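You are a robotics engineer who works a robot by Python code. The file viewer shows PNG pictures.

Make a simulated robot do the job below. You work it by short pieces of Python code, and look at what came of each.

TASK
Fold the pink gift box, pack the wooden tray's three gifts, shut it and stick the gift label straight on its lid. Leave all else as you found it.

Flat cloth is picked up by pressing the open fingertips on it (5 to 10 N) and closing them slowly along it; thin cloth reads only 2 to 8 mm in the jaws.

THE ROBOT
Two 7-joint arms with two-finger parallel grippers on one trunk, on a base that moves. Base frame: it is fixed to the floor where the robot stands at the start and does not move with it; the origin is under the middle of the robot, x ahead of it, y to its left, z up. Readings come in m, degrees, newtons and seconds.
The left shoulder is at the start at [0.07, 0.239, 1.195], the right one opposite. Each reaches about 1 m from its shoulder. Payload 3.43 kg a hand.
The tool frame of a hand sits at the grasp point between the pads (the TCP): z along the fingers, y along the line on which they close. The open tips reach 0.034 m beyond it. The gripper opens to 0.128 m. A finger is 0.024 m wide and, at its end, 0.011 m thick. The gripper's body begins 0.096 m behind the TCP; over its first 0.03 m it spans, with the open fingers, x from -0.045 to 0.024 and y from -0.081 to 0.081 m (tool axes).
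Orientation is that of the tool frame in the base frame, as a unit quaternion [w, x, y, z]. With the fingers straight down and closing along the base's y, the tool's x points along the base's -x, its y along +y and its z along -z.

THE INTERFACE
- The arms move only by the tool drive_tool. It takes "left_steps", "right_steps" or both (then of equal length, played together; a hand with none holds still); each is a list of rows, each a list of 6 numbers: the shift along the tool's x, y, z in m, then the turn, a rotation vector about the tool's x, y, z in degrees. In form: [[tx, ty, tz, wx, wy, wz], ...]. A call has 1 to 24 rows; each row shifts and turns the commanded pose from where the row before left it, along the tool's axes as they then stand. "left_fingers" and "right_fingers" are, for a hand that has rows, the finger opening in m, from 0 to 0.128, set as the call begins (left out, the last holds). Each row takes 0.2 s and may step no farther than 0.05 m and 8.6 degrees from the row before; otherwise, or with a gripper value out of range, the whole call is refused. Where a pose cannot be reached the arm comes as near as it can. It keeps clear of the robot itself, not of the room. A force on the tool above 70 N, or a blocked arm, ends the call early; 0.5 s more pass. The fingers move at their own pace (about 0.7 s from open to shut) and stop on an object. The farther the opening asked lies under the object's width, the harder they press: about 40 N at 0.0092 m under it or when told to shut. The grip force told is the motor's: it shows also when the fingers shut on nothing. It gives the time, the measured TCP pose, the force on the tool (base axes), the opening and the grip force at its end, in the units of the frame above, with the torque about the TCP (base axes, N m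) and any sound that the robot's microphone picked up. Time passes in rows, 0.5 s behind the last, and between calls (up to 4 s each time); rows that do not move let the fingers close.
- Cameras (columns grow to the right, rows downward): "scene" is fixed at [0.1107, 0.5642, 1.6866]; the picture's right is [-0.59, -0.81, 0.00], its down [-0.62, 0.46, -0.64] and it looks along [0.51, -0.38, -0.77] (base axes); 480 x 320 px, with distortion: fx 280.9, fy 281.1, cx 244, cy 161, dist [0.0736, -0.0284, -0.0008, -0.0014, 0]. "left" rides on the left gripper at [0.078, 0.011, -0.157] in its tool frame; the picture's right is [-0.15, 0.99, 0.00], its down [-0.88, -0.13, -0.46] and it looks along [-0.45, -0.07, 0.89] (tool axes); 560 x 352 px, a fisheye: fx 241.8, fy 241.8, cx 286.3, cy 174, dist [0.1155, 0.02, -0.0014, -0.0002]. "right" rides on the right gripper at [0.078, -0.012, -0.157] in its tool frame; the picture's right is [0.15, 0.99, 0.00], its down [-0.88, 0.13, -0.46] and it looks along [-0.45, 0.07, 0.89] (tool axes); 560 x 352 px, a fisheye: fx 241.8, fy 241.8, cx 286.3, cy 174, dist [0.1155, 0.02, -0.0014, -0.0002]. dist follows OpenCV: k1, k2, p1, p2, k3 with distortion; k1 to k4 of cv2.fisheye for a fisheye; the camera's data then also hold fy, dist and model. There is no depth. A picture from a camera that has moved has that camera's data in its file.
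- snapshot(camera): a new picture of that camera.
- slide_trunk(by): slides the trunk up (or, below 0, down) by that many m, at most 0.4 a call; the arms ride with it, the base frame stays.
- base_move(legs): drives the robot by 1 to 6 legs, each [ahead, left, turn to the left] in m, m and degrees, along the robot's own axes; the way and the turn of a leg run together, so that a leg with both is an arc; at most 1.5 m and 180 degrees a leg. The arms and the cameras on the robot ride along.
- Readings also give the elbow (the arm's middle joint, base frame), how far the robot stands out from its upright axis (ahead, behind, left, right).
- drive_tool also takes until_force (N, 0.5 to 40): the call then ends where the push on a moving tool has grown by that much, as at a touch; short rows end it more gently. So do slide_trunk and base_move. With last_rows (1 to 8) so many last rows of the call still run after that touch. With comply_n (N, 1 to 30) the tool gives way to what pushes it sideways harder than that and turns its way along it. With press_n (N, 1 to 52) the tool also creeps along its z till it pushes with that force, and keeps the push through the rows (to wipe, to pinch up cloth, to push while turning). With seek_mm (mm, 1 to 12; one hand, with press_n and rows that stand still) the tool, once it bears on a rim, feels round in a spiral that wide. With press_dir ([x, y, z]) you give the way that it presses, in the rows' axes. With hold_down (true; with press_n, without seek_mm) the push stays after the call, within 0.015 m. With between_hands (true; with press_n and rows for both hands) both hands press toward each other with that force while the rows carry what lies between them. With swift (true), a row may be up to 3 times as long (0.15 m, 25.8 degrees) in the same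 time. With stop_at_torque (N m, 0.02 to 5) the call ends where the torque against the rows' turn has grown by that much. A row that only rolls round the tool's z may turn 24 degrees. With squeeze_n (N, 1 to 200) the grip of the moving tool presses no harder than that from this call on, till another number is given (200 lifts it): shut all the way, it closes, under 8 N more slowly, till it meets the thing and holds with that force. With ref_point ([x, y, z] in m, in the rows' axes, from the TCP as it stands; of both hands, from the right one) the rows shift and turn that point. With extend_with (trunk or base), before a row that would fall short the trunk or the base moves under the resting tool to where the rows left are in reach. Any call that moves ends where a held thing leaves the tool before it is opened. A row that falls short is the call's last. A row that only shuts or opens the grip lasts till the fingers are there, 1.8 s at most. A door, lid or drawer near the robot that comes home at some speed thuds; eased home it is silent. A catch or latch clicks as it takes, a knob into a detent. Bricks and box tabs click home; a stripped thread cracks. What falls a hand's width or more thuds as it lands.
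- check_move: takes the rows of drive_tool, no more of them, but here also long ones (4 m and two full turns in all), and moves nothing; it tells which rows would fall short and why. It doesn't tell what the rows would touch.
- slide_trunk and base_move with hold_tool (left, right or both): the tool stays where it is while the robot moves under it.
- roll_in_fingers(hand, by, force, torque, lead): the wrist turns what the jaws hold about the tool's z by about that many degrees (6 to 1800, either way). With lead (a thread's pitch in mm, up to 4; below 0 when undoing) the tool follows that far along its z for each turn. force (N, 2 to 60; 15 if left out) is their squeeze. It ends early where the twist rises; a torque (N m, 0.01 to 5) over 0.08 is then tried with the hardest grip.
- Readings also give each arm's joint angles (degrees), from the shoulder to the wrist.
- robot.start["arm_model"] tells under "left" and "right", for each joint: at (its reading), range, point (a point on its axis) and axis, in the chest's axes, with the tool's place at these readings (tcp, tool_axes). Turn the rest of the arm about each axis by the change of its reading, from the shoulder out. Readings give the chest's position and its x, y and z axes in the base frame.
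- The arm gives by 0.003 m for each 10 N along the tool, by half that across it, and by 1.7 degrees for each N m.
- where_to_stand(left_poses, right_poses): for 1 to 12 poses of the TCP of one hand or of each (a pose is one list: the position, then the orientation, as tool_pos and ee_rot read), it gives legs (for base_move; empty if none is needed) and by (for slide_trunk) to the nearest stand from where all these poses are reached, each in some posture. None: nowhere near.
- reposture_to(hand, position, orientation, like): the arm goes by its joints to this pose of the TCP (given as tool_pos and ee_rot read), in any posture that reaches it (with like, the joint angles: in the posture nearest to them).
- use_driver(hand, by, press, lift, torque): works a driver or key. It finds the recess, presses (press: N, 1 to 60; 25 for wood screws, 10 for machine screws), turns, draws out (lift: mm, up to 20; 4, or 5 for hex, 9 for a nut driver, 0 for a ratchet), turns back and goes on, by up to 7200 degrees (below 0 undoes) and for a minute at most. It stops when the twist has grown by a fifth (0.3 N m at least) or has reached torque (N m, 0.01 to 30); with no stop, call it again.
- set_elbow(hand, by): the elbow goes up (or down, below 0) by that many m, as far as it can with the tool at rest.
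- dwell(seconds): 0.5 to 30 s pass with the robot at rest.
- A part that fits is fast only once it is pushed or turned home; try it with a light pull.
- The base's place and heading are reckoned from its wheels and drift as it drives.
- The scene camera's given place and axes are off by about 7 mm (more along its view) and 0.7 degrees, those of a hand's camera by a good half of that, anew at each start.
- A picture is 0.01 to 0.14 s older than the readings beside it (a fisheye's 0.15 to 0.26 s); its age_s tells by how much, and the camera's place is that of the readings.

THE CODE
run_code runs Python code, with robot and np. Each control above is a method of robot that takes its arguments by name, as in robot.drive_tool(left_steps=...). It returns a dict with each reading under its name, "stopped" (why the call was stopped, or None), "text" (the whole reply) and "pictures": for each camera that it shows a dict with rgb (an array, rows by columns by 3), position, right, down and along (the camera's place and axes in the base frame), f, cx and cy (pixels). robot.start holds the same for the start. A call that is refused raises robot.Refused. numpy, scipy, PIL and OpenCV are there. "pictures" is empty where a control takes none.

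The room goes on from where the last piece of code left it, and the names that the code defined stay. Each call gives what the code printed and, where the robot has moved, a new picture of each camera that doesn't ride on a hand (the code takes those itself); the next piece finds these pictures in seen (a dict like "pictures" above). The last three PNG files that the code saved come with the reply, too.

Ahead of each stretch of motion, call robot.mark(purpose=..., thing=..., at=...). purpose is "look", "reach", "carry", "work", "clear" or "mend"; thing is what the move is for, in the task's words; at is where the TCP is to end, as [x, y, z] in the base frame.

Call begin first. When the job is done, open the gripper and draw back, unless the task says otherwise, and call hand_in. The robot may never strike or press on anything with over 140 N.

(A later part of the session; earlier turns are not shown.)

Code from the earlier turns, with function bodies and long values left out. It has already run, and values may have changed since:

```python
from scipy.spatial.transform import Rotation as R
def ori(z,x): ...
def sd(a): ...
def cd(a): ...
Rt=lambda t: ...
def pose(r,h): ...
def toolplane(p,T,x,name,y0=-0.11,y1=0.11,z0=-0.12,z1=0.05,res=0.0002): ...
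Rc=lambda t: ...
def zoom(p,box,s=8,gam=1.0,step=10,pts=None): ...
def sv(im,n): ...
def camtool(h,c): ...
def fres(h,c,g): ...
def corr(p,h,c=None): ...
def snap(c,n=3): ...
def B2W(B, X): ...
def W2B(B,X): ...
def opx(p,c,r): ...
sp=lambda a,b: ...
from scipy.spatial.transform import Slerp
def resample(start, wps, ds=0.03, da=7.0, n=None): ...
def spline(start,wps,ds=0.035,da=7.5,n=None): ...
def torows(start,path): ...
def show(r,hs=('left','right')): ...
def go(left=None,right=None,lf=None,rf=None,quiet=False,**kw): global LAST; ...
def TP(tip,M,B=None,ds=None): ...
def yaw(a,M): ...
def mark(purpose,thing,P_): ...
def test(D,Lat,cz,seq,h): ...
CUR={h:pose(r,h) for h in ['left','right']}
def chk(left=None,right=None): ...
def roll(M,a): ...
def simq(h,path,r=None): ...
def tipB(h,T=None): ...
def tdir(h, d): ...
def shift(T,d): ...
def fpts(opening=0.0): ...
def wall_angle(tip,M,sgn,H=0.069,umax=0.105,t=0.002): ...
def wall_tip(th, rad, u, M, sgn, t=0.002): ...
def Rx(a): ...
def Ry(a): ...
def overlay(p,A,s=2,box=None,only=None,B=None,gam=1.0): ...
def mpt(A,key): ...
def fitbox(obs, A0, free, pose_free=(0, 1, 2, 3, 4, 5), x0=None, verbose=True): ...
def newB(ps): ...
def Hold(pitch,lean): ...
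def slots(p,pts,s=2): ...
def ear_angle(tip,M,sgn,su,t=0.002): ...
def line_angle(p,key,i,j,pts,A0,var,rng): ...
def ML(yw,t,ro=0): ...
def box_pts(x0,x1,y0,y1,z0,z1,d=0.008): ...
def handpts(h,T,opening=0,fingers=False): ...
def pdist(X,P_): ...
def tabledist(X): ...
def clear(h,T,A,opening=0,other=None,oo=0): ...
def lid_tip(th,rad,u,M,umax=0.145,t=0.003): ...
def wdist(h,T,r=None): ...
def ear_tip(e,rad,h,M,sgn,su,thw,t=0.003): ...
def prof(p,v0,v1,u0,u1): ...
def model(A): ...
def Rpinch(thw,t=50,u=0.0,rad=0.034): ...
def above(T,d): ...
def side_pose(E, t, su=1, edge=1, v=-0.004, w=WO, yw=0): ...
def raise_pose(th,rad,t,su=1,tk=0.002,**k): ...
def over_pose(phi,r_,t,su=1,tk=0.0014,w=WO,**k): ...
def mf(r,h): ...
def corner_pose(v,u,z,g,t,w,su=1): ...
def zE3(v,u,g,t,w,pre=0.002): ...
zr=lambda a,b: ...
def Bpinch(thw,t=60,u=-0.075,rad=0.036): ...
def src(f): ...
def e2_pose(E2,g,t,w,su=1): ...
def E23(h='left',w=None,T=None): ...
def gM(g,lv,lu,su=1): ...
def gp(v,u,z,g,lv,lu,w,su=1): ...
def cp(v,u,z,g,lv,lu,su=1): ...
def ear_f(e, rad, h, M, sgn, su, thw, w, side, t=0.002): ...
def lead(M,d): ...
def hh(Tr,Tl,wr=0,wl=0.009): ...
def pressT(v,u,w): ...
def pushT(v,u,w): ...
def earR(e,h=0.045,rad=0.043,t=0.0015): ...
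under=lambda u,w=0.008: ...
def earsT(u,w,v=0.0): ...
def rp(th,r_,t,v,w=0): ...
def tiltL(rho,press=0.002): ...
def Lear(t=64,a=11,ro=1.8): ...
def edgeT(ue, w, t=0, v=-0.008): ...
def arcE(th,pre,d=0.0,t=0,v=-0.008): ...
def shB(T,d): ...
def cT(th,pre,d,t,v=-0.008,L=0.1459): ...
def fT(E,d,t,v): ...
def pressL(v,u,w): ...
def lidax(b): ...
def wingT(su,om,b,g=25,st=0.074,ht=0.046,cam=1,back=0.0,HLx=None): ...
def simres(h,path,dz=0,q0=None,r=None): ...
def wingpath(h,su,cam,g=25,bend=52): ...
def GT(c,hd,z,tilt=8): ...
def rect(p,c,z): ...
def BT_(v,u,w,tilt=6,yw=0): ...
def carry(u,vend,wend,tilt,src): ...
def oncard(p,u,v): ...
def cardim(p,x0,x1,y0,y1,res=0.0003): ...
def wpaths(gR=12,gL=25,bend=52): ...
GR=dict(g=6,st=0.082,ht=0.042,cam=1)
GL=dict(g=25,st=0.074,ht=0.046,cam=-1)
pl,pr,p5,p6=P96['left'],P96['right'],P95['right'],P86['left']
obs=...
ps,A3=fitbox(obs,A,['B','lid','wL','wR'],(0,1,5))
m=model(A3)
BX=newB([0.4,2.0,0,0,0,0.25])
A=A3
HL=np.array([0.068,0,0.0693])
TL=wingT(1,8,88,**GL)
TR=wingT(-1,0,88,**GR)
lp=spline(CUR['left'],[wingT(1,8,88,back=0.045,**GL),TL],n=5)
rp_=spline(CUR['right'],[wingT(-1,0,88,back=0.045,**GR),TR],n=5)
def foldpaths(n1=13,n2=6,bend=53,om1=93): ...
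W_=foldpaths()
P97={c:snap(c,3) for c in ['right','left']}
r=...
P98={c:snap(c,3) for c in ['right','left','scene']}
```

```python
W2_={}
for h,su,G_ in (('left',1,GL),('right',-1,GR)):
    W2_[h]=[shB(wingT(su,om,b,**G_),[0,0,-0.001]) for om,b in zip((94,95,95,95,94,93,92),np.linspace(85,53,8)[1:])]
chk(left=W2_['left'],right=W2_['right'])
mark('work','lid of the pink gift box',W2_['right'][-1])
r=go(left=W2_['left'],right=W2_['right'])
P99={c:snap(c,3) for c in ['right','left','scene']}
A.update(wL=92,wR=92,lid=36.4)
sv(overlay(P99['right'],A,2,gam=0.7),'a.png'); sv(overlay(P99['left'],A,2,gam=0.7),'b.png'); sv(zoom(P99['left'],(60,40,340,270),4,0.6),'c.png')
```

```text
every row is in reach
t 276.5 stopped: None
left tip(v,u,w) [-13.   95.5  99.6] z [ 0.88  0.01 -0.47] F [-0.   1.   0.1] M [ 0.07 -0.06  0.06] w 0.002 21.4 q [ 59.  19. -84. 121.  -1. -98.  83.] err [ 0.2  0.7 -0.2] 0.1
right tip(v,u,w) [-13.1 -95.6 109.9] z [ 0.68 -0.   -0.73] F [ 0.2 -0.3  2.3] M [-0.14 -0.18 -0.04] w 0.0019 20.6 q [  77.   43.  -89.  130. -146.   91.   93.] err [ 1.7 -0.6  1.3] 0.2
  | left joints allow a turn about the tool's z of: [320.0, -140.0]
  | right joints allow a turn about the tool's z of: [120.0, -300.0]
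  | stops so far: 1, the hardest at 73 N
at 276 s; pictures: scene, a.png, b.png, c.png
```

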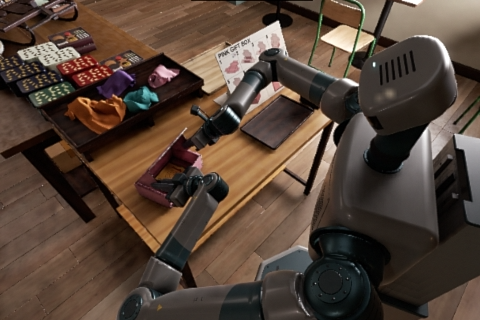

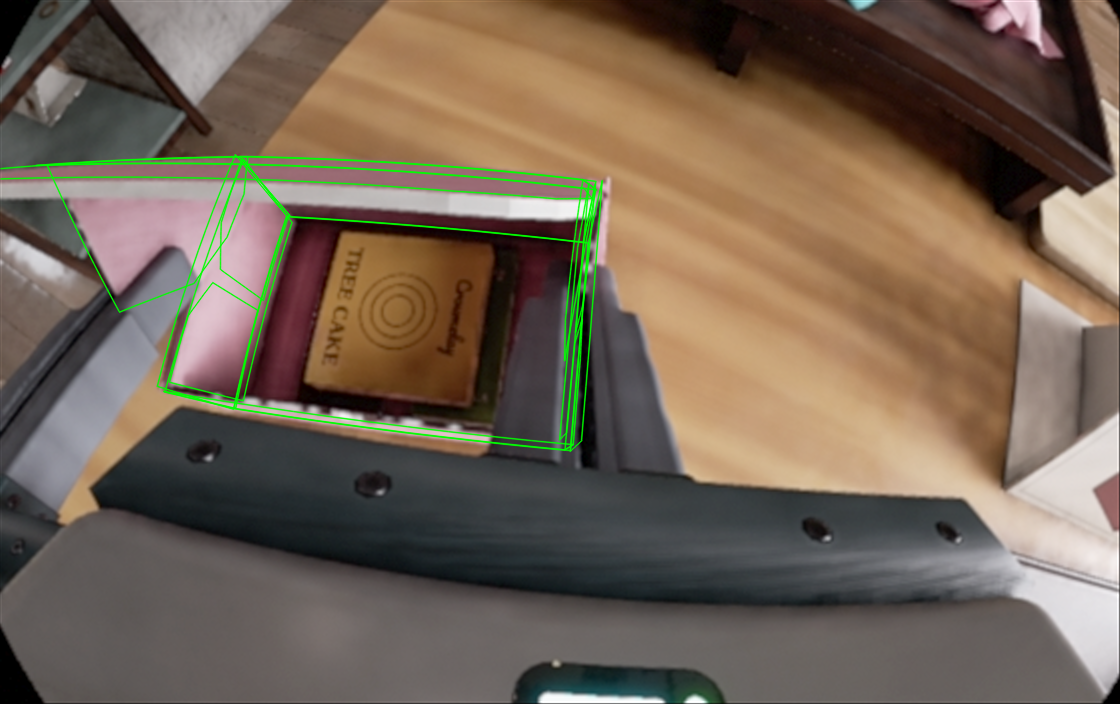

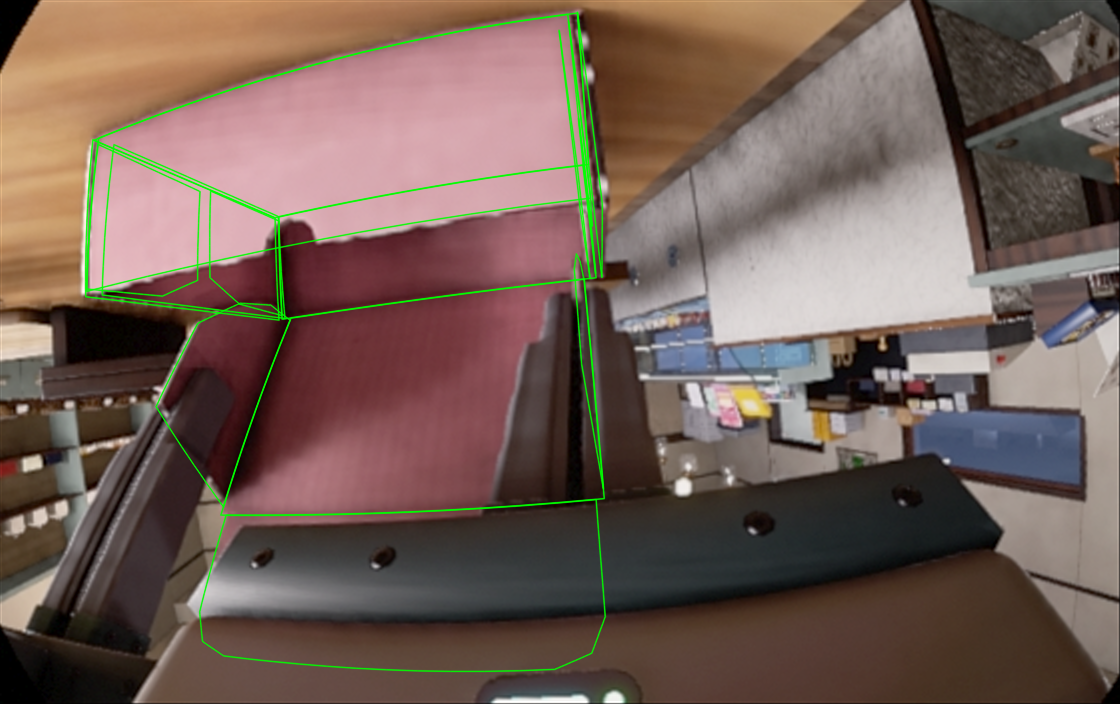

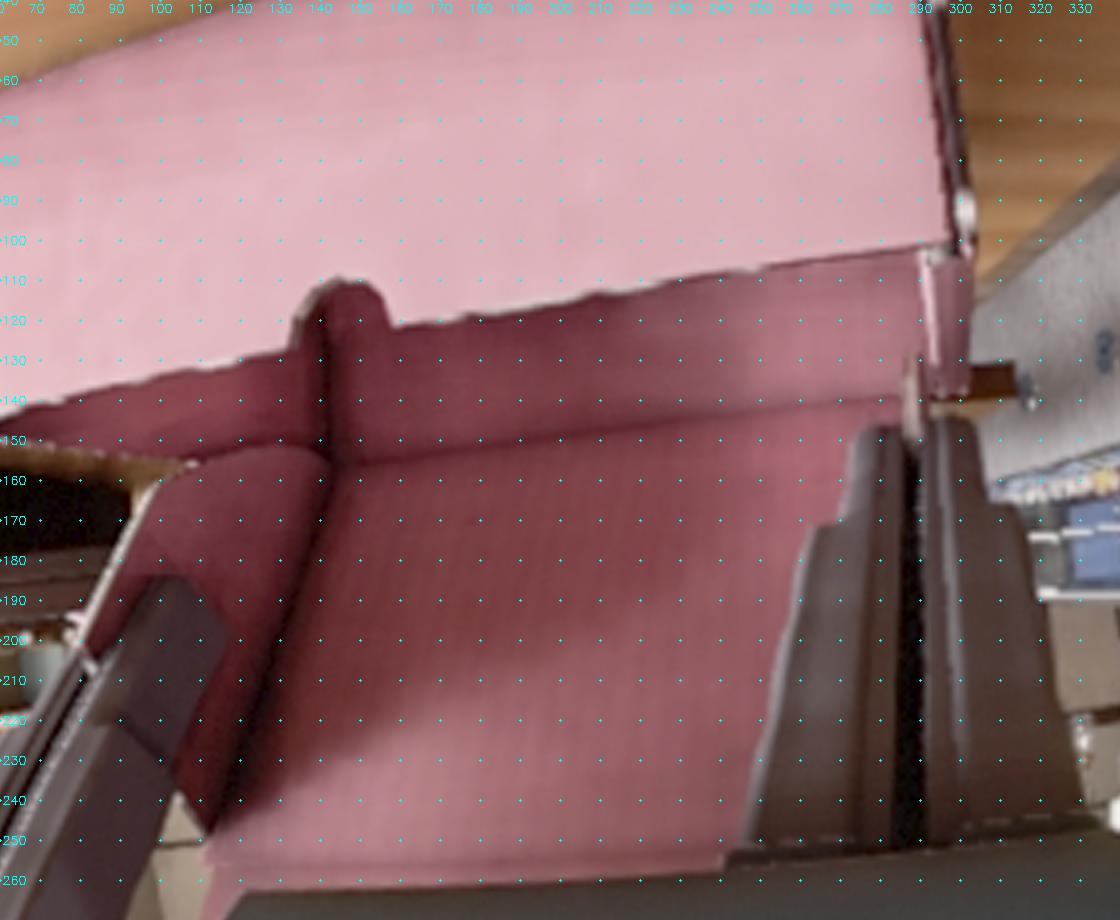

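```python
def fing(op):
    P_=[]
    for sg in (1,-1):
        for z in np.arange(0,-0.1,-0.002):
            th=0.011 if z>-0.045 else 0.017
            for x in np.linspace(-0.012,0.012,13):
                for y in (0,th): P_.append([x,sg*(op/2+y),z])
    return np.array(P_)
def tuckax(b,tau):
    s_,n_=lidax(b); return HL+0.1335*s_,np.array([-cd(b-tau),0,sd(b-tau)]),np.array([sd(b-tau),0,cd(b-tau)])
def Mfw(kap,lean,cam=1):
    # fingers down, tilted toward the robot by kap, leaning (hand on the -u side for lean>0); camera away from the robot for cam=1
    M=ori([0,0,-1],[cam,0,0]); return R.from_euler('y',-kap,degrees=True).as_matrix()@R.from_euler('x',lean,degrees=True).as_matrix()@M
OP=0.012
def tuckT(b,tau,lf,kap,lean=32,u=-0.025,gap=0.0):
    M=Mfw(kap,lean); Ht,d,no=tuckax(b,tau); F=fing(OP)@M.T
    cs=np.array([[0.012,sg*(OP/2+0.011),0] for sg in (1,-1)])@M.T; c=cs[cs[:,1].argmin()]
    tip=Ht+d*lf+[0,u,0]-c
    l=(F+tip-Ht)@d; ok=(l<=0.066)&(l>=0)
    tip=tip+no*(0.00125+gap-((F+tip-Ht)@no)[ok].min())
    return TP(tip,M)
print(np.round(Mfw(20,32)[:,2],2))
seq=[(53,0,0.050,8,0.004),(53,12,0.047,9,0),(53,25,0.043,10,0),(53,40,0.042,12,0),(53,55,0.046,16,0),(53,68,0.051,20,0),(53,78,0.052,24,0)]
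TK=[tuckT(b,t,l,k,gap=g) for b,t,l,k,g in seq]
Mh=Slerp([0,1],R.from_matrix([CUR['right'][1],R.from_euler('z',BX[1]).as_matrix()@Mfw(8,32)]))
def Pw(tip,f): 
    Mw=Mh(f).as_matrix(); return (B2W(BX,tip)-0.034*Mw[:,2],Mw)
back=wingT(-1,92,53,back=0.052,**GR)
t0=tipB('right',TK[0]); print(np.round(t0*1000),np.round(tipB('right',back)*1000))
app=[back,Pw([-0.048,-0.126,0.168],0.25),Pw([-0.028,-0.128,0.205],0.6),Pw([-0.014,-0.085,0.232],0.9),Pw(t0+[0.010,-0.008,0.008],1),TK[0]]
p1=[CUR['right']]+spline(CUR['right'],app,ds=0.028,da=7.5); p2=spline(TK[0],TK[1:],ds=0.013,da=7.5)
print(len(p1),len(p2))
A_=dict(A); A_['tuck']=0
for T in p1: print(np.round(tipB('right',T)*1000),clear('right',T,A_,OP,CUR['left'],0.003))
for (b,t,l,k,g),T in zip(seq,TK):
    A_['tuck']=t; print(t,np.round(tipB('right',T)*1000),clear('right',T,A_,OP,CUR['left'],0.003),'L-tuck',round(pdist(handpts('left',CUR['left'],0.003,True),model(A_)['tuck']).min()*1000))
simq('right',p1+p2); chk(right=p1+p2)
```

```text
[ 0.29  0.53 -0.8 ]
[-35. -11. 239.] [-50. -95. 148.]
12 8
[-15. -95. 109.] body: tuck 32 lid 84 wR 89 | fing: wR 5 lid 29 iR 30 | hands 38
[-39. -89. 130.] body: tuck 57 lid 116 wR 121 | fing: wR 0 lid 36 tuck 38 | hands 34
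[-50. -95. 148.] body: tuck 74 lid 136 wR 141 | fing: wR 18 tuck 34 lid 34 | hands 43
[ -52. -116.  160.] body: tuck 80 lid 144 wR 148 | fing: wR 25 tuck 29 lid 31 | hands 77
[ -44. -127.  173.] body: tuck 89 lid 150 wR 154 | fing: tuck 22 lid 27 wR 30 | hands 106
[ -33. -130.  190.] body: tuck 102 lid 159 wR 164 | fing: tuck 21 lid 31 wR 35 | hands 134
[ -28. -128.  206.] body: tuck 119 lid 172 wR 176 | fing: tuck 18 lid 42 wR 46 | hands 146
[ -22. -108.  221.] body: tuck 128 lid 176 wR 180 | fing: tuck 11 lid 46 wR 50 | hands 134
[-13. -83. 233.] body: tuck 128 lid 172 wR 175 | fing: tuck 19 lid 47 wR 51 | hands 123
[-11. -56. 241.] body: tuck 122 lid 164 wR 167 | fing: tuck 25 lid 55 wR 64 | hands 110
[-19. -27. 246.] body: tuck 112 lid 155 wR 158 | fing: tuck 22 lid 61 wR 85 | hands 94
[-35. -11. 239.] body: tuck 99 lid 143 wR 147 | fing: tuck 5 lid 56 wR 93 | hands 74
0 [-35. -11. 239.] body: tuck 99 lid 143 wR 147 | fing: tuck 5 lid 56 wR 93 | hands 74 L-tuck 55
12 [-48. -11. 229.] body: tuck 98 lid 136 wR 140 | fing: tuck 1 lid 50 wR 90 | hands 57 L-tuck 55
25 [-56. -11. 217.] body: tuck 98 lid 128 wR 132 | fing: tuck 1 lid 45 wR 87 | hands 44 L-tuck 55
40 [-64. -11. 203.] body: tuck 99 lid 119 wR 123 | fing: tuck 1 lid 43 wR 85 | hands 32 L-tuck 38
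55 [-73. -11. 186.] body: tuck 98 lid 111 wR 115 | fing: tuck 3 lid 46 wR 83 | hands 26 L-tuck 22
68 [-77. -11. 169.] body: tuck 96 lid 105 wR 109 | fing: tuck 1 lid 50 wR 79 | hands 28 L-tuck 10
78 [-75. -11. 158.] body: tuck 94 lid 100 wR 104 | fing: tuck 1 lid 51 wR 74 | hands 32 L-tuck 3
2 [  80.   43.  -87.  136. -141.   97.   96.] 0.0 elb [-0.22 -0.43  0.33]
5 [  83.   56.  -76.  124. -110.   76.   74.] 0.0 elb [-0.28 -0.51  0.37]
8 [ 84.  51. -70. 106. -84.  75.  58.] 0.0 elb [-0.25 -0.48  0.37]
11 [ 85.  44. -70. 106. -83.  74.  65.] 0.0 elb [-0.22 -0.44  0.37]
14 [ 82.  46. -71. 114. -89.  70.  69.] 0.0 elb [-0.23 -0.45  0.36]
17 [  78.   49.  -73.  122. -100.   66.   73.] 0.0 elb [-0.25 -0.47  0.34]
19 [  74.   50.  -74.  127. -112.   63.   76.] 0.0 elb [-0.26 -0.48  0.32]
every row is in reach
at 276 s; pictures: scene
```

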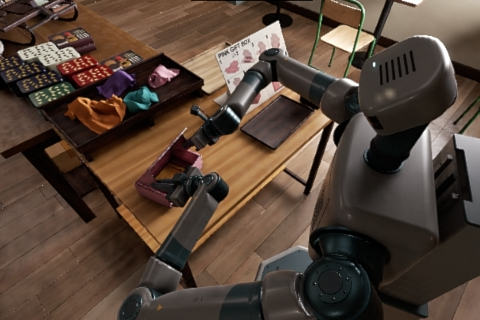

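```python
LE=36
seq=[(53,0,0.050,8,0.004),(53,12,0.047,9,0),(53,25,0.043,10,0),(53,40,0.042,12,0),(53,55,0.046,15,0),(53,65,0.051,18,0),(53,73,0.053,20,0)]
TK=[tuckT(b,t,l,k,LE,gap=g) for b,t,l,k,g in seq]
Mh=Slerp([0,1],R.from_matrix([CUR['right'][1],R.from_euler('z',BX[1]).as_matrix()@Mfw(8,LE)]))
t0=tipB('right',TK[0])
b1=shB(wingT(-1,91,53,back=0.022,**GR),[0,-0.001,0]); b2=shB(wingT(-1,91,53,back=0.048,**GR),[0,-0.002,0])
app=[Pw([-0.048,-0.127,0.168],0.25),Pw([-0.027,-0.130,0.205],0.6),Pw([-0.012,-0.087,0.234],0.9),Pw(t0+[0.010,-0.008,0.008],1),TK[0]]
p1=[CUR['right'],b1,b2]+spline(b2,app,ds=0.028,da=7.5); p2=spline(TK[0],TK[1:],ds=0.013,da=7.5)
A_['tuck']=0
for T in p1[1:]: print(np.round(tipB('right',T)*1000),clear('right',T,A_,OP,CUR['left'],0.003))
print([hh(T,CUR['left'],OP,0.003)[0] for T in p2])
chk(right=p1+p2)
mark('reach','tuck flap of the gift box lid',TK[0])
r=go(right=p1,left=[CUR['left']],rf=OP,lf=0.0,squeeze_n=36)
if not r['stopped']:
    mark('work','tuck flap of the gift box lid',TK[-1])
    r=go(right=p2); show(r,['left'])
P100={c:snap(c,3) for c in ['right','left','scene']}
A.update(wL=91,wR=89,tuck=72)
sv(overlay(P100['right'],A,2,gam=0.7),'a.png'); sv(overlay(P100['left'],A,2,gam=0.7),'b.png'); sv(overlay(P100['scene'],A,8,(110,95,240,225)),'c.png')
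```

```text
[-30. -97. 126.] body: tuck 48 lid 107 wR 111 | fing: wR 4 lid 31 tuck 34 | hands 41
[-48. -98. 145.] body: tuck 71 lid 132 wR 137 | fing: wR 13 lid 34 tuck 34 | hands 45
[ -50. -120.  158.] body: tuck 79 lid 142 wR 146 | fing: wR 24 tuck 30 lid 30 | hands 81
[ -45. -128.  173.] body: tuck 90 lid 150 wR 155 | fing: tuck 24 lid 28 wR 31 | hands 108
[ -33. -131.  189.] body: tuck 103 lid 160 wR 164 | fing: tuck 22 lid 32 wR 35 | hands 137
[ -27. -130.  205.] body: tuck 120 lid 172 wR 176 | fing: tuck 20 lid 42 wR 46 | hands 149
[ -21. -113.  221.] body: tuck 131 lid 178 wR 181 | fing: tuck 13 lid 48 wR 51 | hands 138
[-12. -87. 234.] body: tuck 131 lid 172 wR 176 | fing: tuck 21 lid 47 wR 51 | hands 128
[-10. -59. 242.] body: tuck 122 lid 162 wR 165 | fing: tuck 26 lid 54 wR 63 | hands 115
[-18. -29. 247.] body: tuck 110 lid 150 wR 154 | fing: tuck 22 lid 61 wR 84 | hands 97
[-35. -11. 240.] body: tuck 96 lid 137 wR 141 | fing: tuck 5 lid 56 wR 93 | hands 74
[64, 53, 43, 35, 29, 27, 28, 31]
every row is in reach
t 280.1 stopped: None
left tip(v,u,w) [-13.5  95.4  99.9] z [ 0.88  0.01 -0.47] F [-1.1  0.1  1.9] M [ 0.06  0.07 -0.03] w 0.0017 39.8 q [ 60.  20. -84. 121.  -0. -98.  84.] err [-0.2  0.5  0.1] 0.2
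right tip(v,u,w) [-32.  -12.3 240.4] z [ 0.11  0.59 -0.8 ] F [-0.7 -0.7 -0.4] M [-0.02  0.    0.01] w 0.012 0.1 q [ 86.  46. -73. 107. -80.  69.  63.] err [ 2.8 -1.1  0.5] 0.4
  | left joints allow a turn about the tool's z of: [320.0, -140.0]
  | right joints allow a turn about the tool's z of: [110.0, -230.0]
  | stops so far: 1, the hardest at 73 N
t 282.2 stopped: None
right tip(v,u,w) [-76.3 -11.4 167.1] z [ 0.28  0.59 -0.76] F [ 2.  -0.4  5.1] M [ 0.   -0.18 -0.07] w 0.0119 0.1 q [  78.   52.  -77.  124. -103.   57.   72.] err [ 1.  -0.3  2.7] 0.3
  | right joints allow a turn about the tool's z of: [100.0, -250.0]
  | stops so far: 1, the hardest at 73 N
t 282.2 stopped: None
left tip(v,u,w) [-12.9  95.   99.1] z [ 0.89  0.01 -0.46] F [-1.8  0.7  0.6] M [-0.05 -0.31 -0.14] w 0.0017 40.1 q [ 60.  20. -84. 121.  -1. -97.  84.] err [ 0.1  0.3 -1. ] 0.7
  | right joints allow a turn about the tool's z of: [100.0, -250.0]
  | stops so far: 1, the hardest at 73 N
at 282 s; pictures: scene, a.png, b.png, c.png
```

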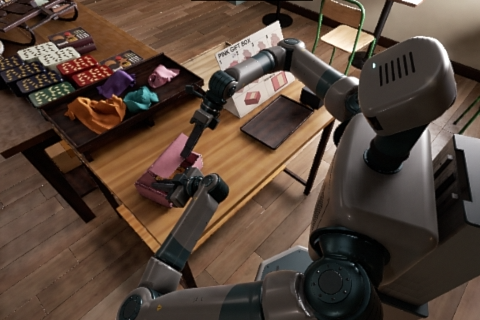

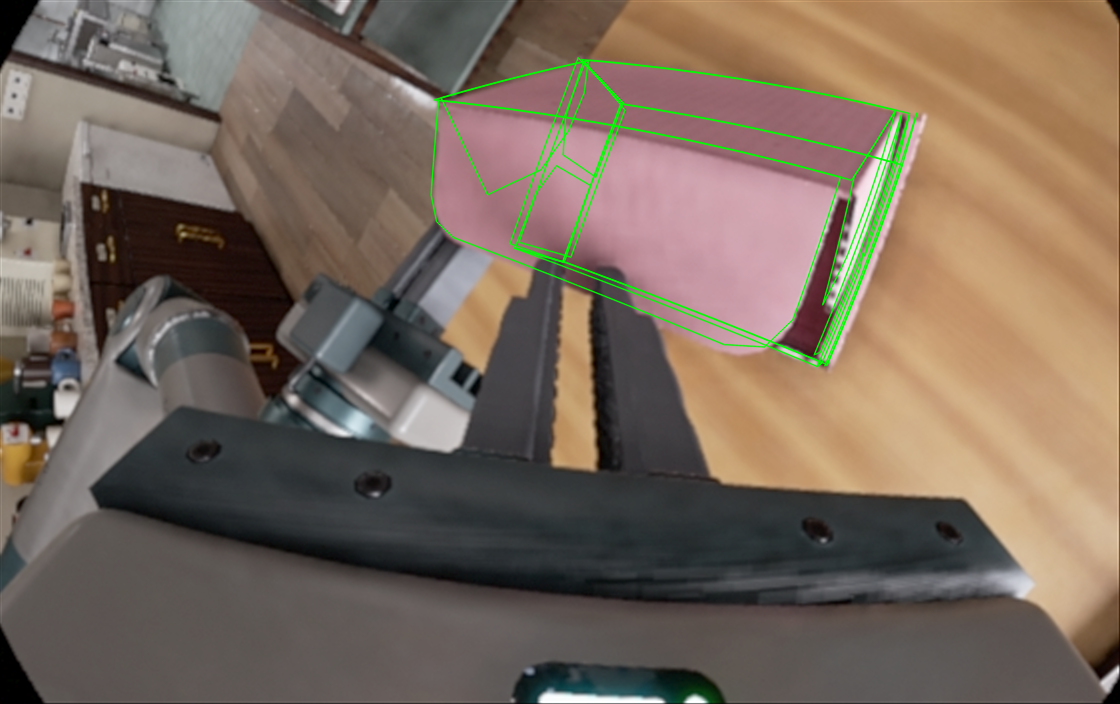

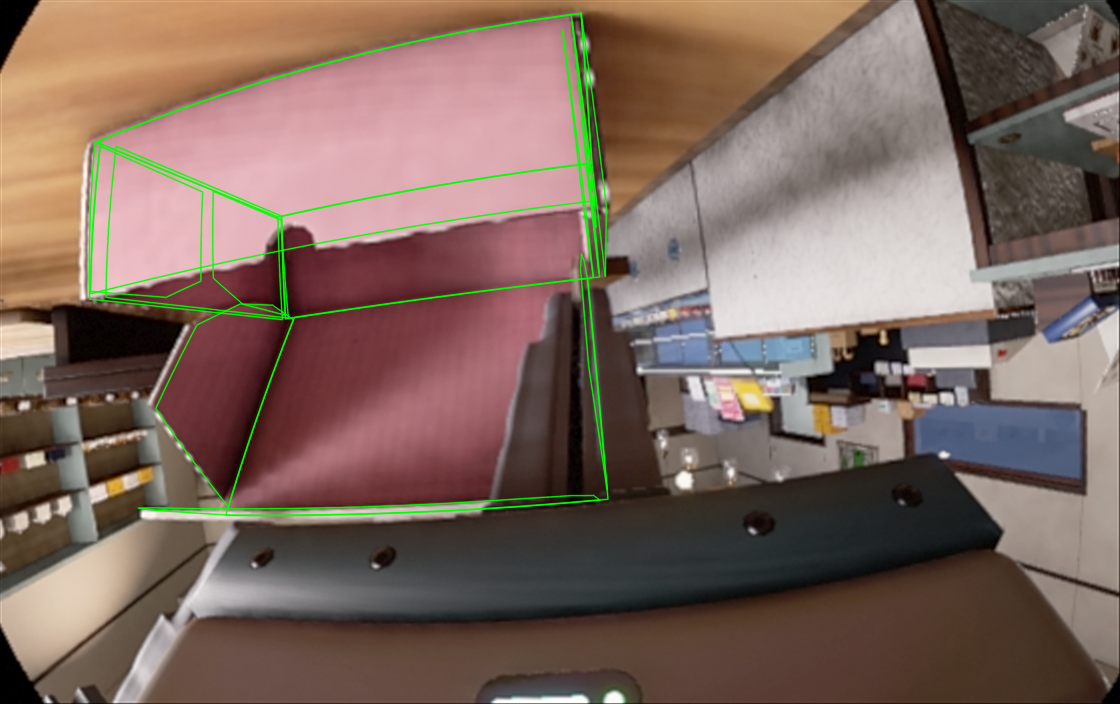

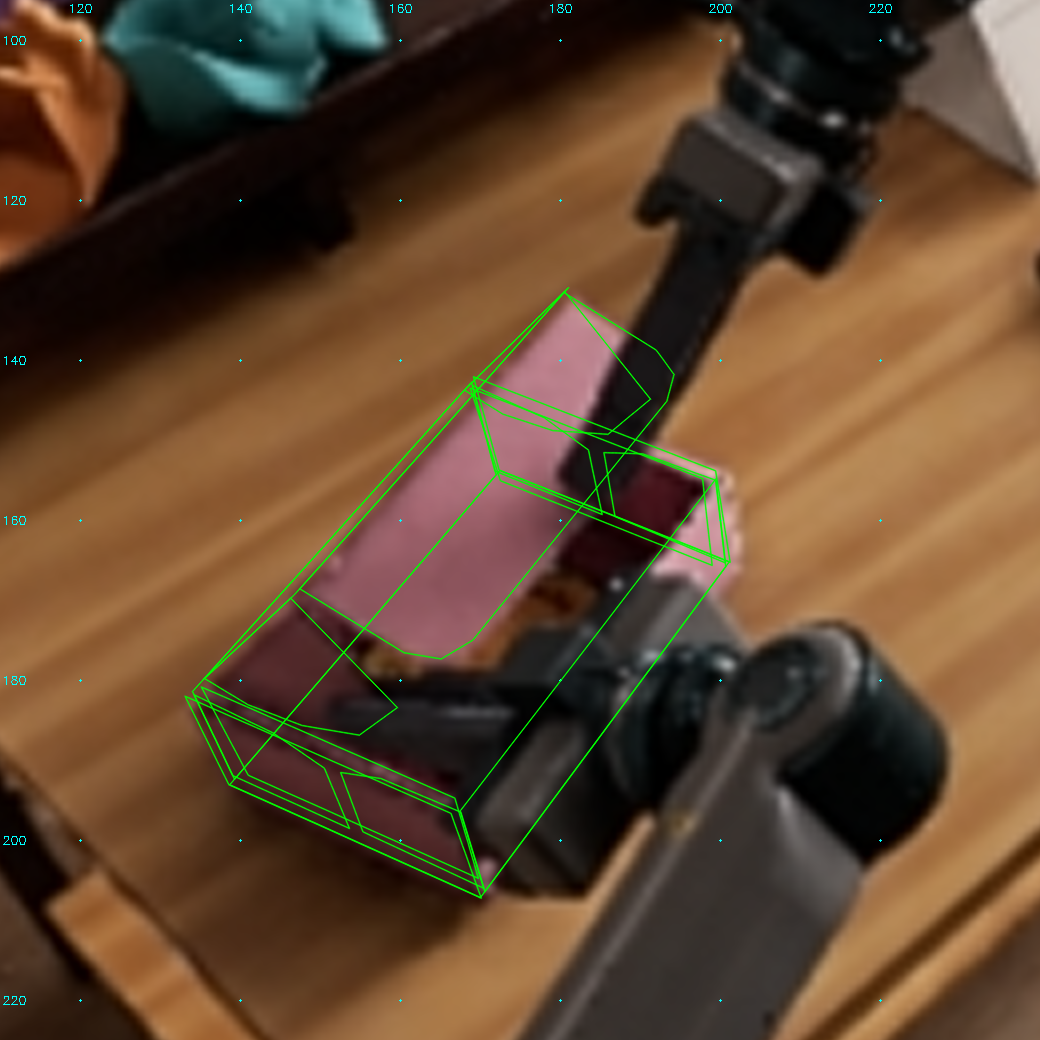

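```python
r=robot.dwell(seconds=0.6); LAST=r; show(r)
Rz=R.from_euler('z',-BX[1]).as_matrix()
for k in r:
    if 'mean' in k: print(k,np.round(Rz@np.array(r[k]),2))
sv(zoom(P100['right'],(200,15,480,200),4,0.7),'a.png'); sv(zoom(P100['left'],(30,0,330,270),4,0.6),'b.png')
```

```text
t 282.8 stopped: None
left tip(v,u,w) [-12.9  95.   99.1] z [ 0.89  0.01 -0.46] F [-1.   1.2 -0.3] M [-0.07 -0.3  -0.11] w 0.0017 39.9 q [ 60.  20. -84. 121.  -1. -97.  84.] err [ 0.1  0.3 -1. ] 0.7
right tip(v,u,w) [-76.5 -11.4 166.8] z [ 0.28  0.59 -0.76] F [ 1.3 -1.   4.4] M [ 0.   -0.13 -0.04] w 0.0118 0.0 q [  78.   52.  -77.  125. -103.   57.   72.] err [ 0.8 -0.2  2.5] 0.3
  | left_mean force: [-1.85, -0.7, 0.0]
  | right_mean force: [2.18, 0.48, 4.6]
  | stops so far: 1, the hardest at 73 N
left_mean force [-1.96  0.26  0.  ]
right_mean force [ 2.15 -0.61  4.6 ]
at 283 s; pictures: scene, a.png, b.png
```

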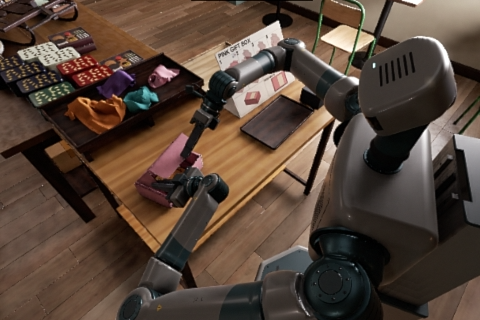

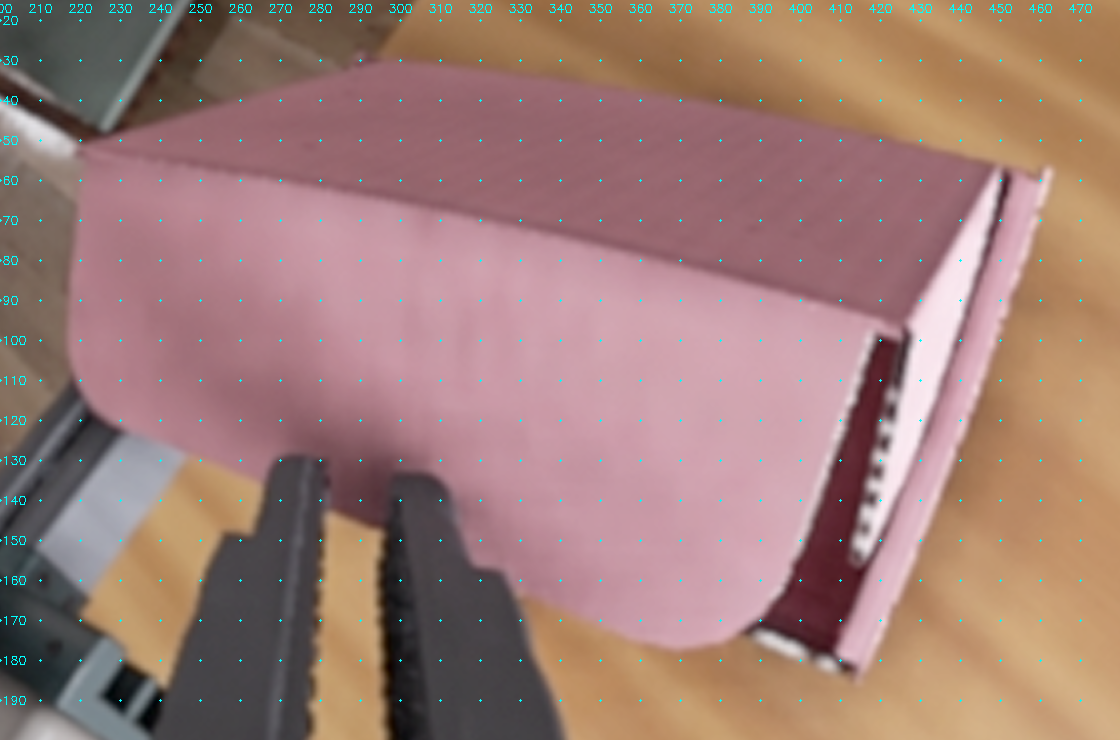

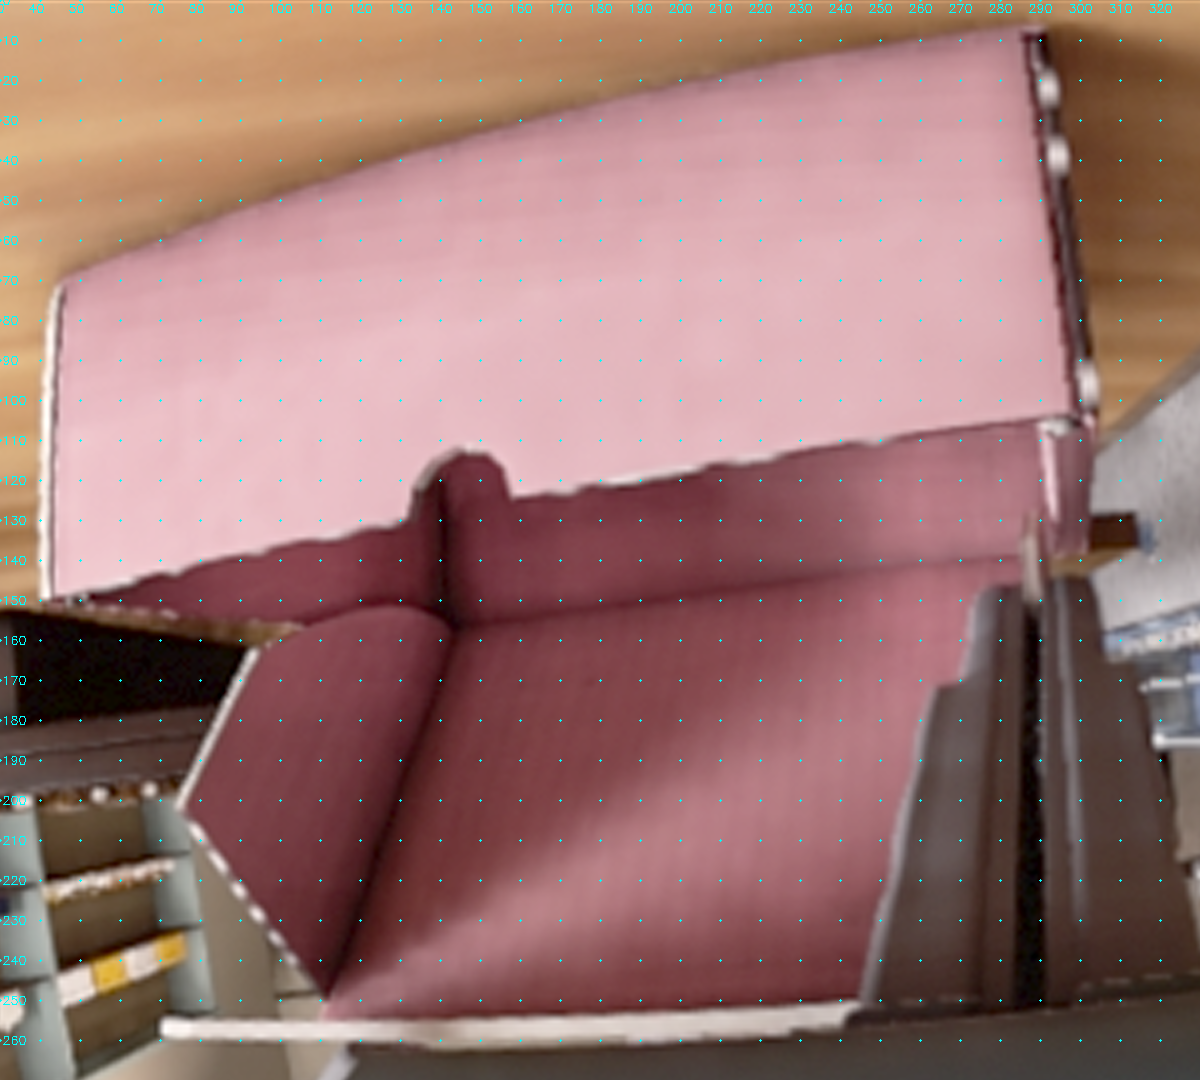

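```python
Mlw=yaw(-5,Mfw(60,0,cam=-1))
print(np.round(Mlw,2))
def wallL(v,u,w): return TP(np.array([v,u,w])-0.012*Mlw[:,0],Mlw)
lb1=shB(wingT(1,91,53,back=0.022,**GL),[0,0.001,0]); lb2=shB(wingT(1,91,53,back=0.045,**GL),[0,0.003,0])
lp=[CUR['left'],lb1,lb2,wallL(-0.066,0.112,0.103),wallL(-0.063,0.1165,0.088),wallL(-0.061,0.1165,0.076),wallL(-0.061,0.1165,0.070),wallL(-0.061,0.1165,0.0658)]
for T in lp: print(np.round(tipB('left',T)*1000),clear('left',T,A,OP,CUR['right'],OP))
seq=[(52,85,0.053,20),(50,97,0.053,19),(47,107,0.053,17),(42,112,0.053,15),(36,112,0.053,13),(32,111,0.053,12)]
TK2=[tuckT(b,t,l,k,LE) for b,t,l,k in seq]
Lact=wallL(-0.061,0.1165,0.0705)
for (b,t,l,k),T in zip(seq+[(27,110,0.053,12),(24,109,0.053,12)],TK2+[tuckT(27,110,0.053,12,LE),tuckT(24,109,0.053,12,LE)]):
    A_=dict(A); A_.update(tuck=t,lid=89.4-b,wL=90,wR=90); e=model(A_)['tuck'][4]
    print(b,t,np.round(tipB('right',T)*1000),'end',np.round(e*1000,1),clear('right',T,A_,OP,Lact,OP),'|| L',clear('left',Lact,A_,OP).split('|')[1])
p3=spline(CUR['right'],TK2,ds=0.011)
print(len(p3)); chk(left=lp); chk(right=p3); simq('right',p3)
```

```text
[[-0.5   0.09  0.86]
 [ 0.04  1.   -0.08]
 [-0.87  0.   -0.5 ]]
[-13.  95. 100.] body: tuck 48 table 86 wL 92 | fing: wL 4 tuck 6 iL 19 | hands 31
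[-33.  97. 111.] body: tuck 71 table 98 wL 115 | fing: wL 5 tuck 6 iL 31 | hands 46
[-53.  98. 122.] body: tuck 94 table 112 wL 138 | fing: tuck 8 wL 8 oL 42 | hands 61
[-60. 111. 113.] body: tuck 99 table 116 wL 141 | fing: wL 11 tuck 22 oL 33 | hands 82
[-57. 116.  98.] body: tuck 89 table 102 wL 131 | fing: wL 11 iL 18 oL 19 | hands 83
[-55. 116.  86.] body: tuck 82 table 90 wL 123 | fing: iL 6 oL 7 FL 10 | hands 78
[-55. 116.  80.] body: tuck 79 table 85 wL 120 | fing: iL 0 oL 3 FL 5 | hands 77
[-55. 116.  76.] body: tuck 78 table 81 wL 118 | fing: iL 0 F 2 oL 3 | hands 76
52 85 [-74. -11. 152.] end [-69.7  73.  138.6] body: tuck 87 lid 88 wR 92 | fing: tuck 1 lid 51 wR 66 | hands 82 || L  fing: iL 1 oL 3 FL 5 
50 97 [-69. -11. 139.] end [-63.   73.  123.3] body: lid 77 tuck 78 wR 81 | fing: tuck 1 lid 47 wR 58 | hands 87 || L  fing: iL 1 oL 3 FL 5 
47 107 [-65. -11. 128.] end [-56.2  73.  109.8] body: lid 65 tuck 67 wR 69 | fing: tuck 1 lid 39 F 47 | hands 92 || L  fing: iL 1 oL 3 FL 5 
42 112 [-65. -11. 116.] end [-54.   73.   96.6] body: lid 56 tuck 58 wR 60 | fing: tuck 1 lid 31 F 35 | hands 94 || L  fing: iL 1 wL 2 oL 3 
36 112 [-68. -11. 104.] end [-56.2  73.   83.8] body: lid 51 tuck 53 wR 55 | fing: tuck 1 F 24 lid 25 | hands 93 || L  fing: iL 1 wL 2 oL 3 
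32 111 [-70. -11.  96.] end [-58.   73.   75.3] body: lid 49 tuck 51 wR 53 | fing: tuck 1 F 18 lid 21 | hands 90 || L  fing: iL 1 wL 2 oL 3 
27 110 [-72. -11.  85.] end [-59.2  73.   64.4] body: lid 48 tuck 50 wR 51 | fing: tuck 1 F 7 lid 18 | hands 85 || L  fing: iL 1 wL 2 oL 3 
24 109 [-74. -11.  78.] end [-59.9  73.   57.9] body: lid 47 tuck 49 wR 50 | fing: F 0 tuck 1 lid 16 | hands 83 || L  fing: iL 1 wL 2 oL 3 
7
every row is in reach
every row is in reach
2 [  75.   51.  -79.  121. -103.   55.   69.] 0.0 elb [-0.26 -0.48  0.32]
5 [ 73.  50. -80. 116. -99.  55.  65.] 0.0 elb [-0.26 -0.48  0.31]
6 [ 73.  50. -80. 116. -98.  54.  65.] 0.0 elb [-0.26 -0.47  0.3 ]
at 283 s; pictures: scene
```

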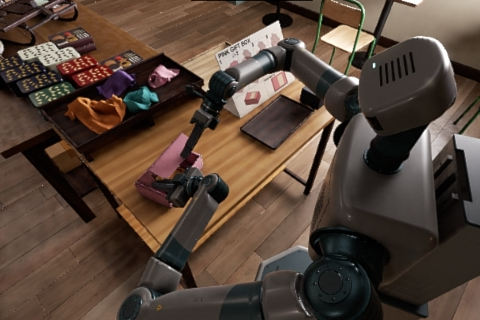

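```python
mark('reach','left wall of the pink gift box',lp[-1])
r=go(left=lp+[lp[-1]],lf=OP); show(r,['right'])
P101={c:snap(c,3) for c in ['right','left']}
A.update(wL=89,wR=89,tuck=70,lid=38)
sv(overlay(P101['right'],A,4,(200,15,480,200),gam=0.7),'a.png'); sv(overlay(P101['left'],A,3,(30,0,380,280),gam=0.6),'b.png')
```

```text
t 285.1 stopped: None
left tip(v,u,w) [-55.7 117.3  80.4] z [ 0.87 -0.08 -0.48] F [-2.4  1.6 13.5] M [-0.15 -0.26  0.  ] w 0.0118 0.0 q [ 58.  27. -87. 129.  -2. -93.  82.] err [-1.   1.5  3.5] 1.3
  | left joints allow a turn about the tool's z of: [320.0, -160.0]
  | stops so far: 1, the hardest at 73 N
t 285.1 stopped: None
right tip(v,u,w) [-77.1 -11.8 166.4] z [ 0.27  0.59 -0.76] F [-1.6 -0.9  2.7] M [0.   0.01 0.  ] w 0.0119 0.0 q [  78.   52.  -77.  124. -103.   57.   72.] err [ 0.3 -0.8  2.1] 0.4
  | left joints allow a turn about the tool's z of: [320.0, -160.0]
  | stops so far: 1, the hardest at 73 N
at 285 s; pictures: scene, a.png, b.png
```

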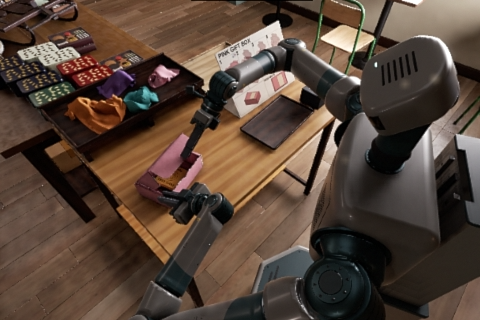

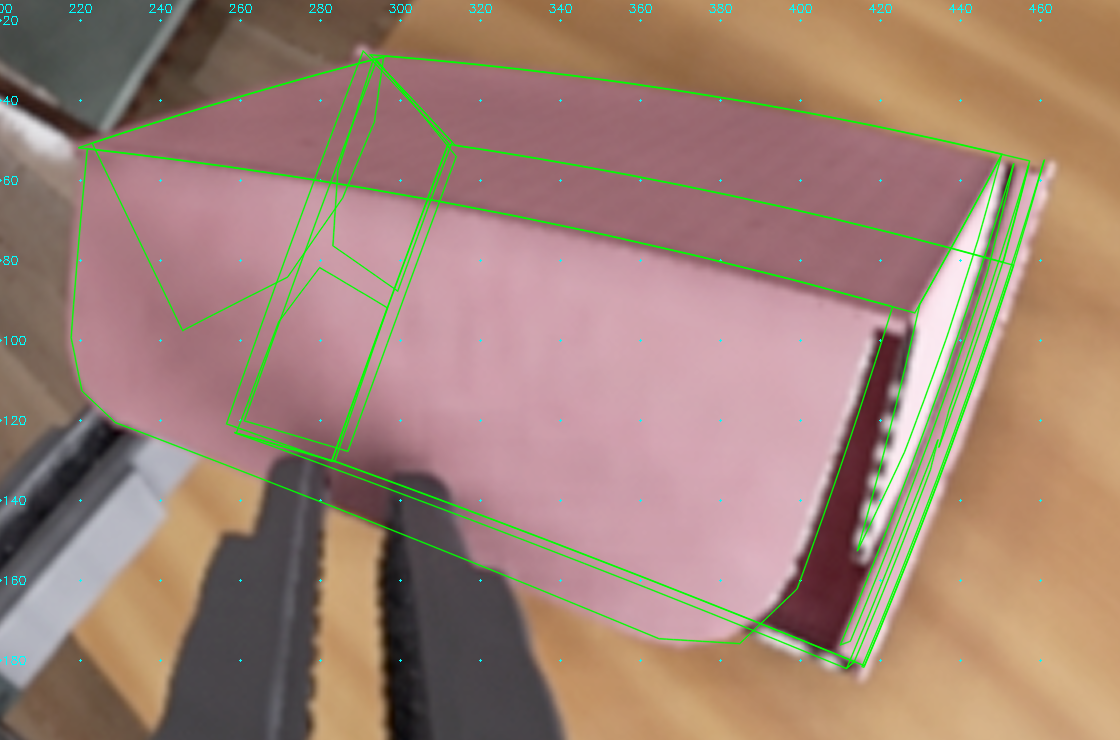

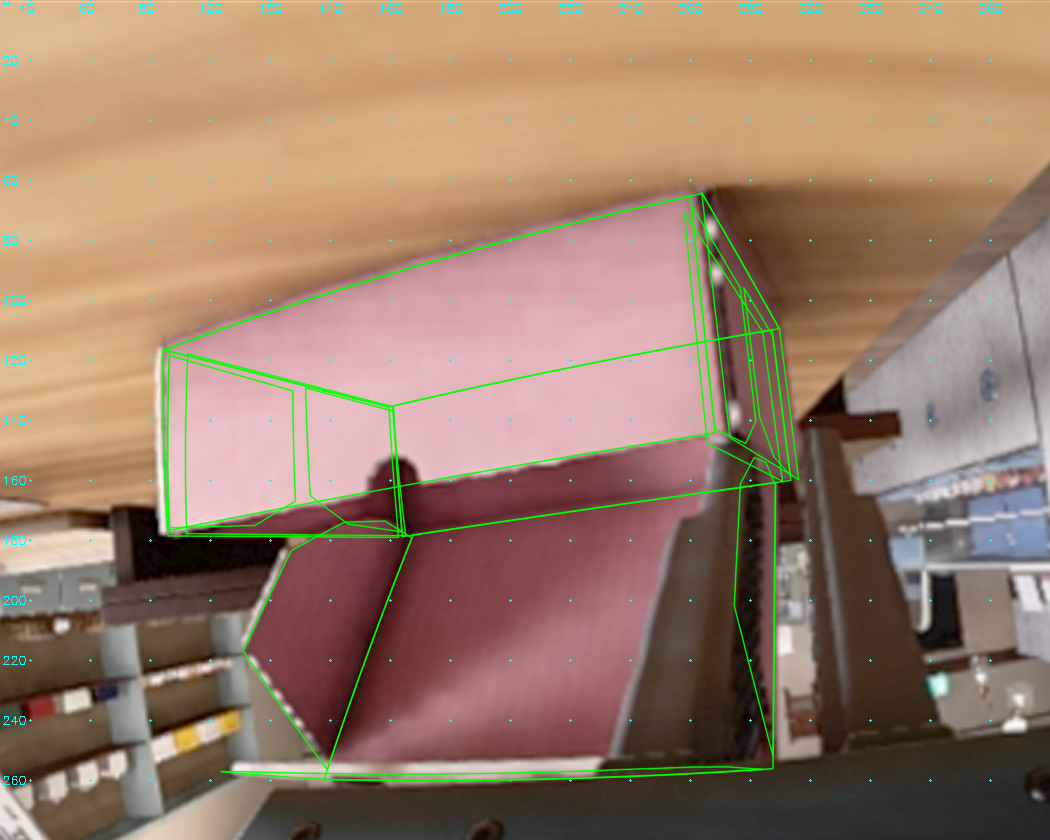

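```python
mark('work','tuck flap of the gift box lid',p3[-1])
r=go(right=p3); show(r,['left'])
P102={c:snap(c,3) for c in ['right','left','scene']}
A.update(wL=89.5,wR=89.5,tuck=109,lid=57)
sv(overlay(P102['right'],A,4,(200,15,480,200),gam=0.7),'a.png'); sv(overlay(P102['left'],A,3,(30,0,380,280),gam=0.6),'b.png'); sv(overlay(P102['scene'],A,10,(125,115,225,215)),'c.png')
```

```text
t 286.9 stopped: None
right tip(v,u,w) [-69.4 -10.4  97.2] z [ 0.16  0.59 -0.79] F [ 0.5 -0.1  0.6] M [-0.01  0.03  0.01] w 0.0119 0.0 q [ 72.  50. -79. 116. -98.  55.  65.] err [1.1 0.8 1.8] 0.4
  | right joints allow a turn about the tool's z of: [110.0, -240.0]
  | stops so far: 1, the hardest at 73 N
t 286.9 stopped: None
left tip(v,u,w) [-55.6 117.5  80.3] z [ 0.87 -0.08 -0.48] F [-2.9  2.  13.5] M [-0.19 -0.23  0.  ] w 0.0119 0.1 q [ 58.  27. -87. 129.  -2. -93.  82.] err [-0.9  1.7  3.4] 1.3
  | right joints allow a turn about the tool's z of: [110.0, -240.0]
  | stops so far: 1, the hardest at 73 N
at 287 s; pictures: scene, a.png, b.png, c.png
```

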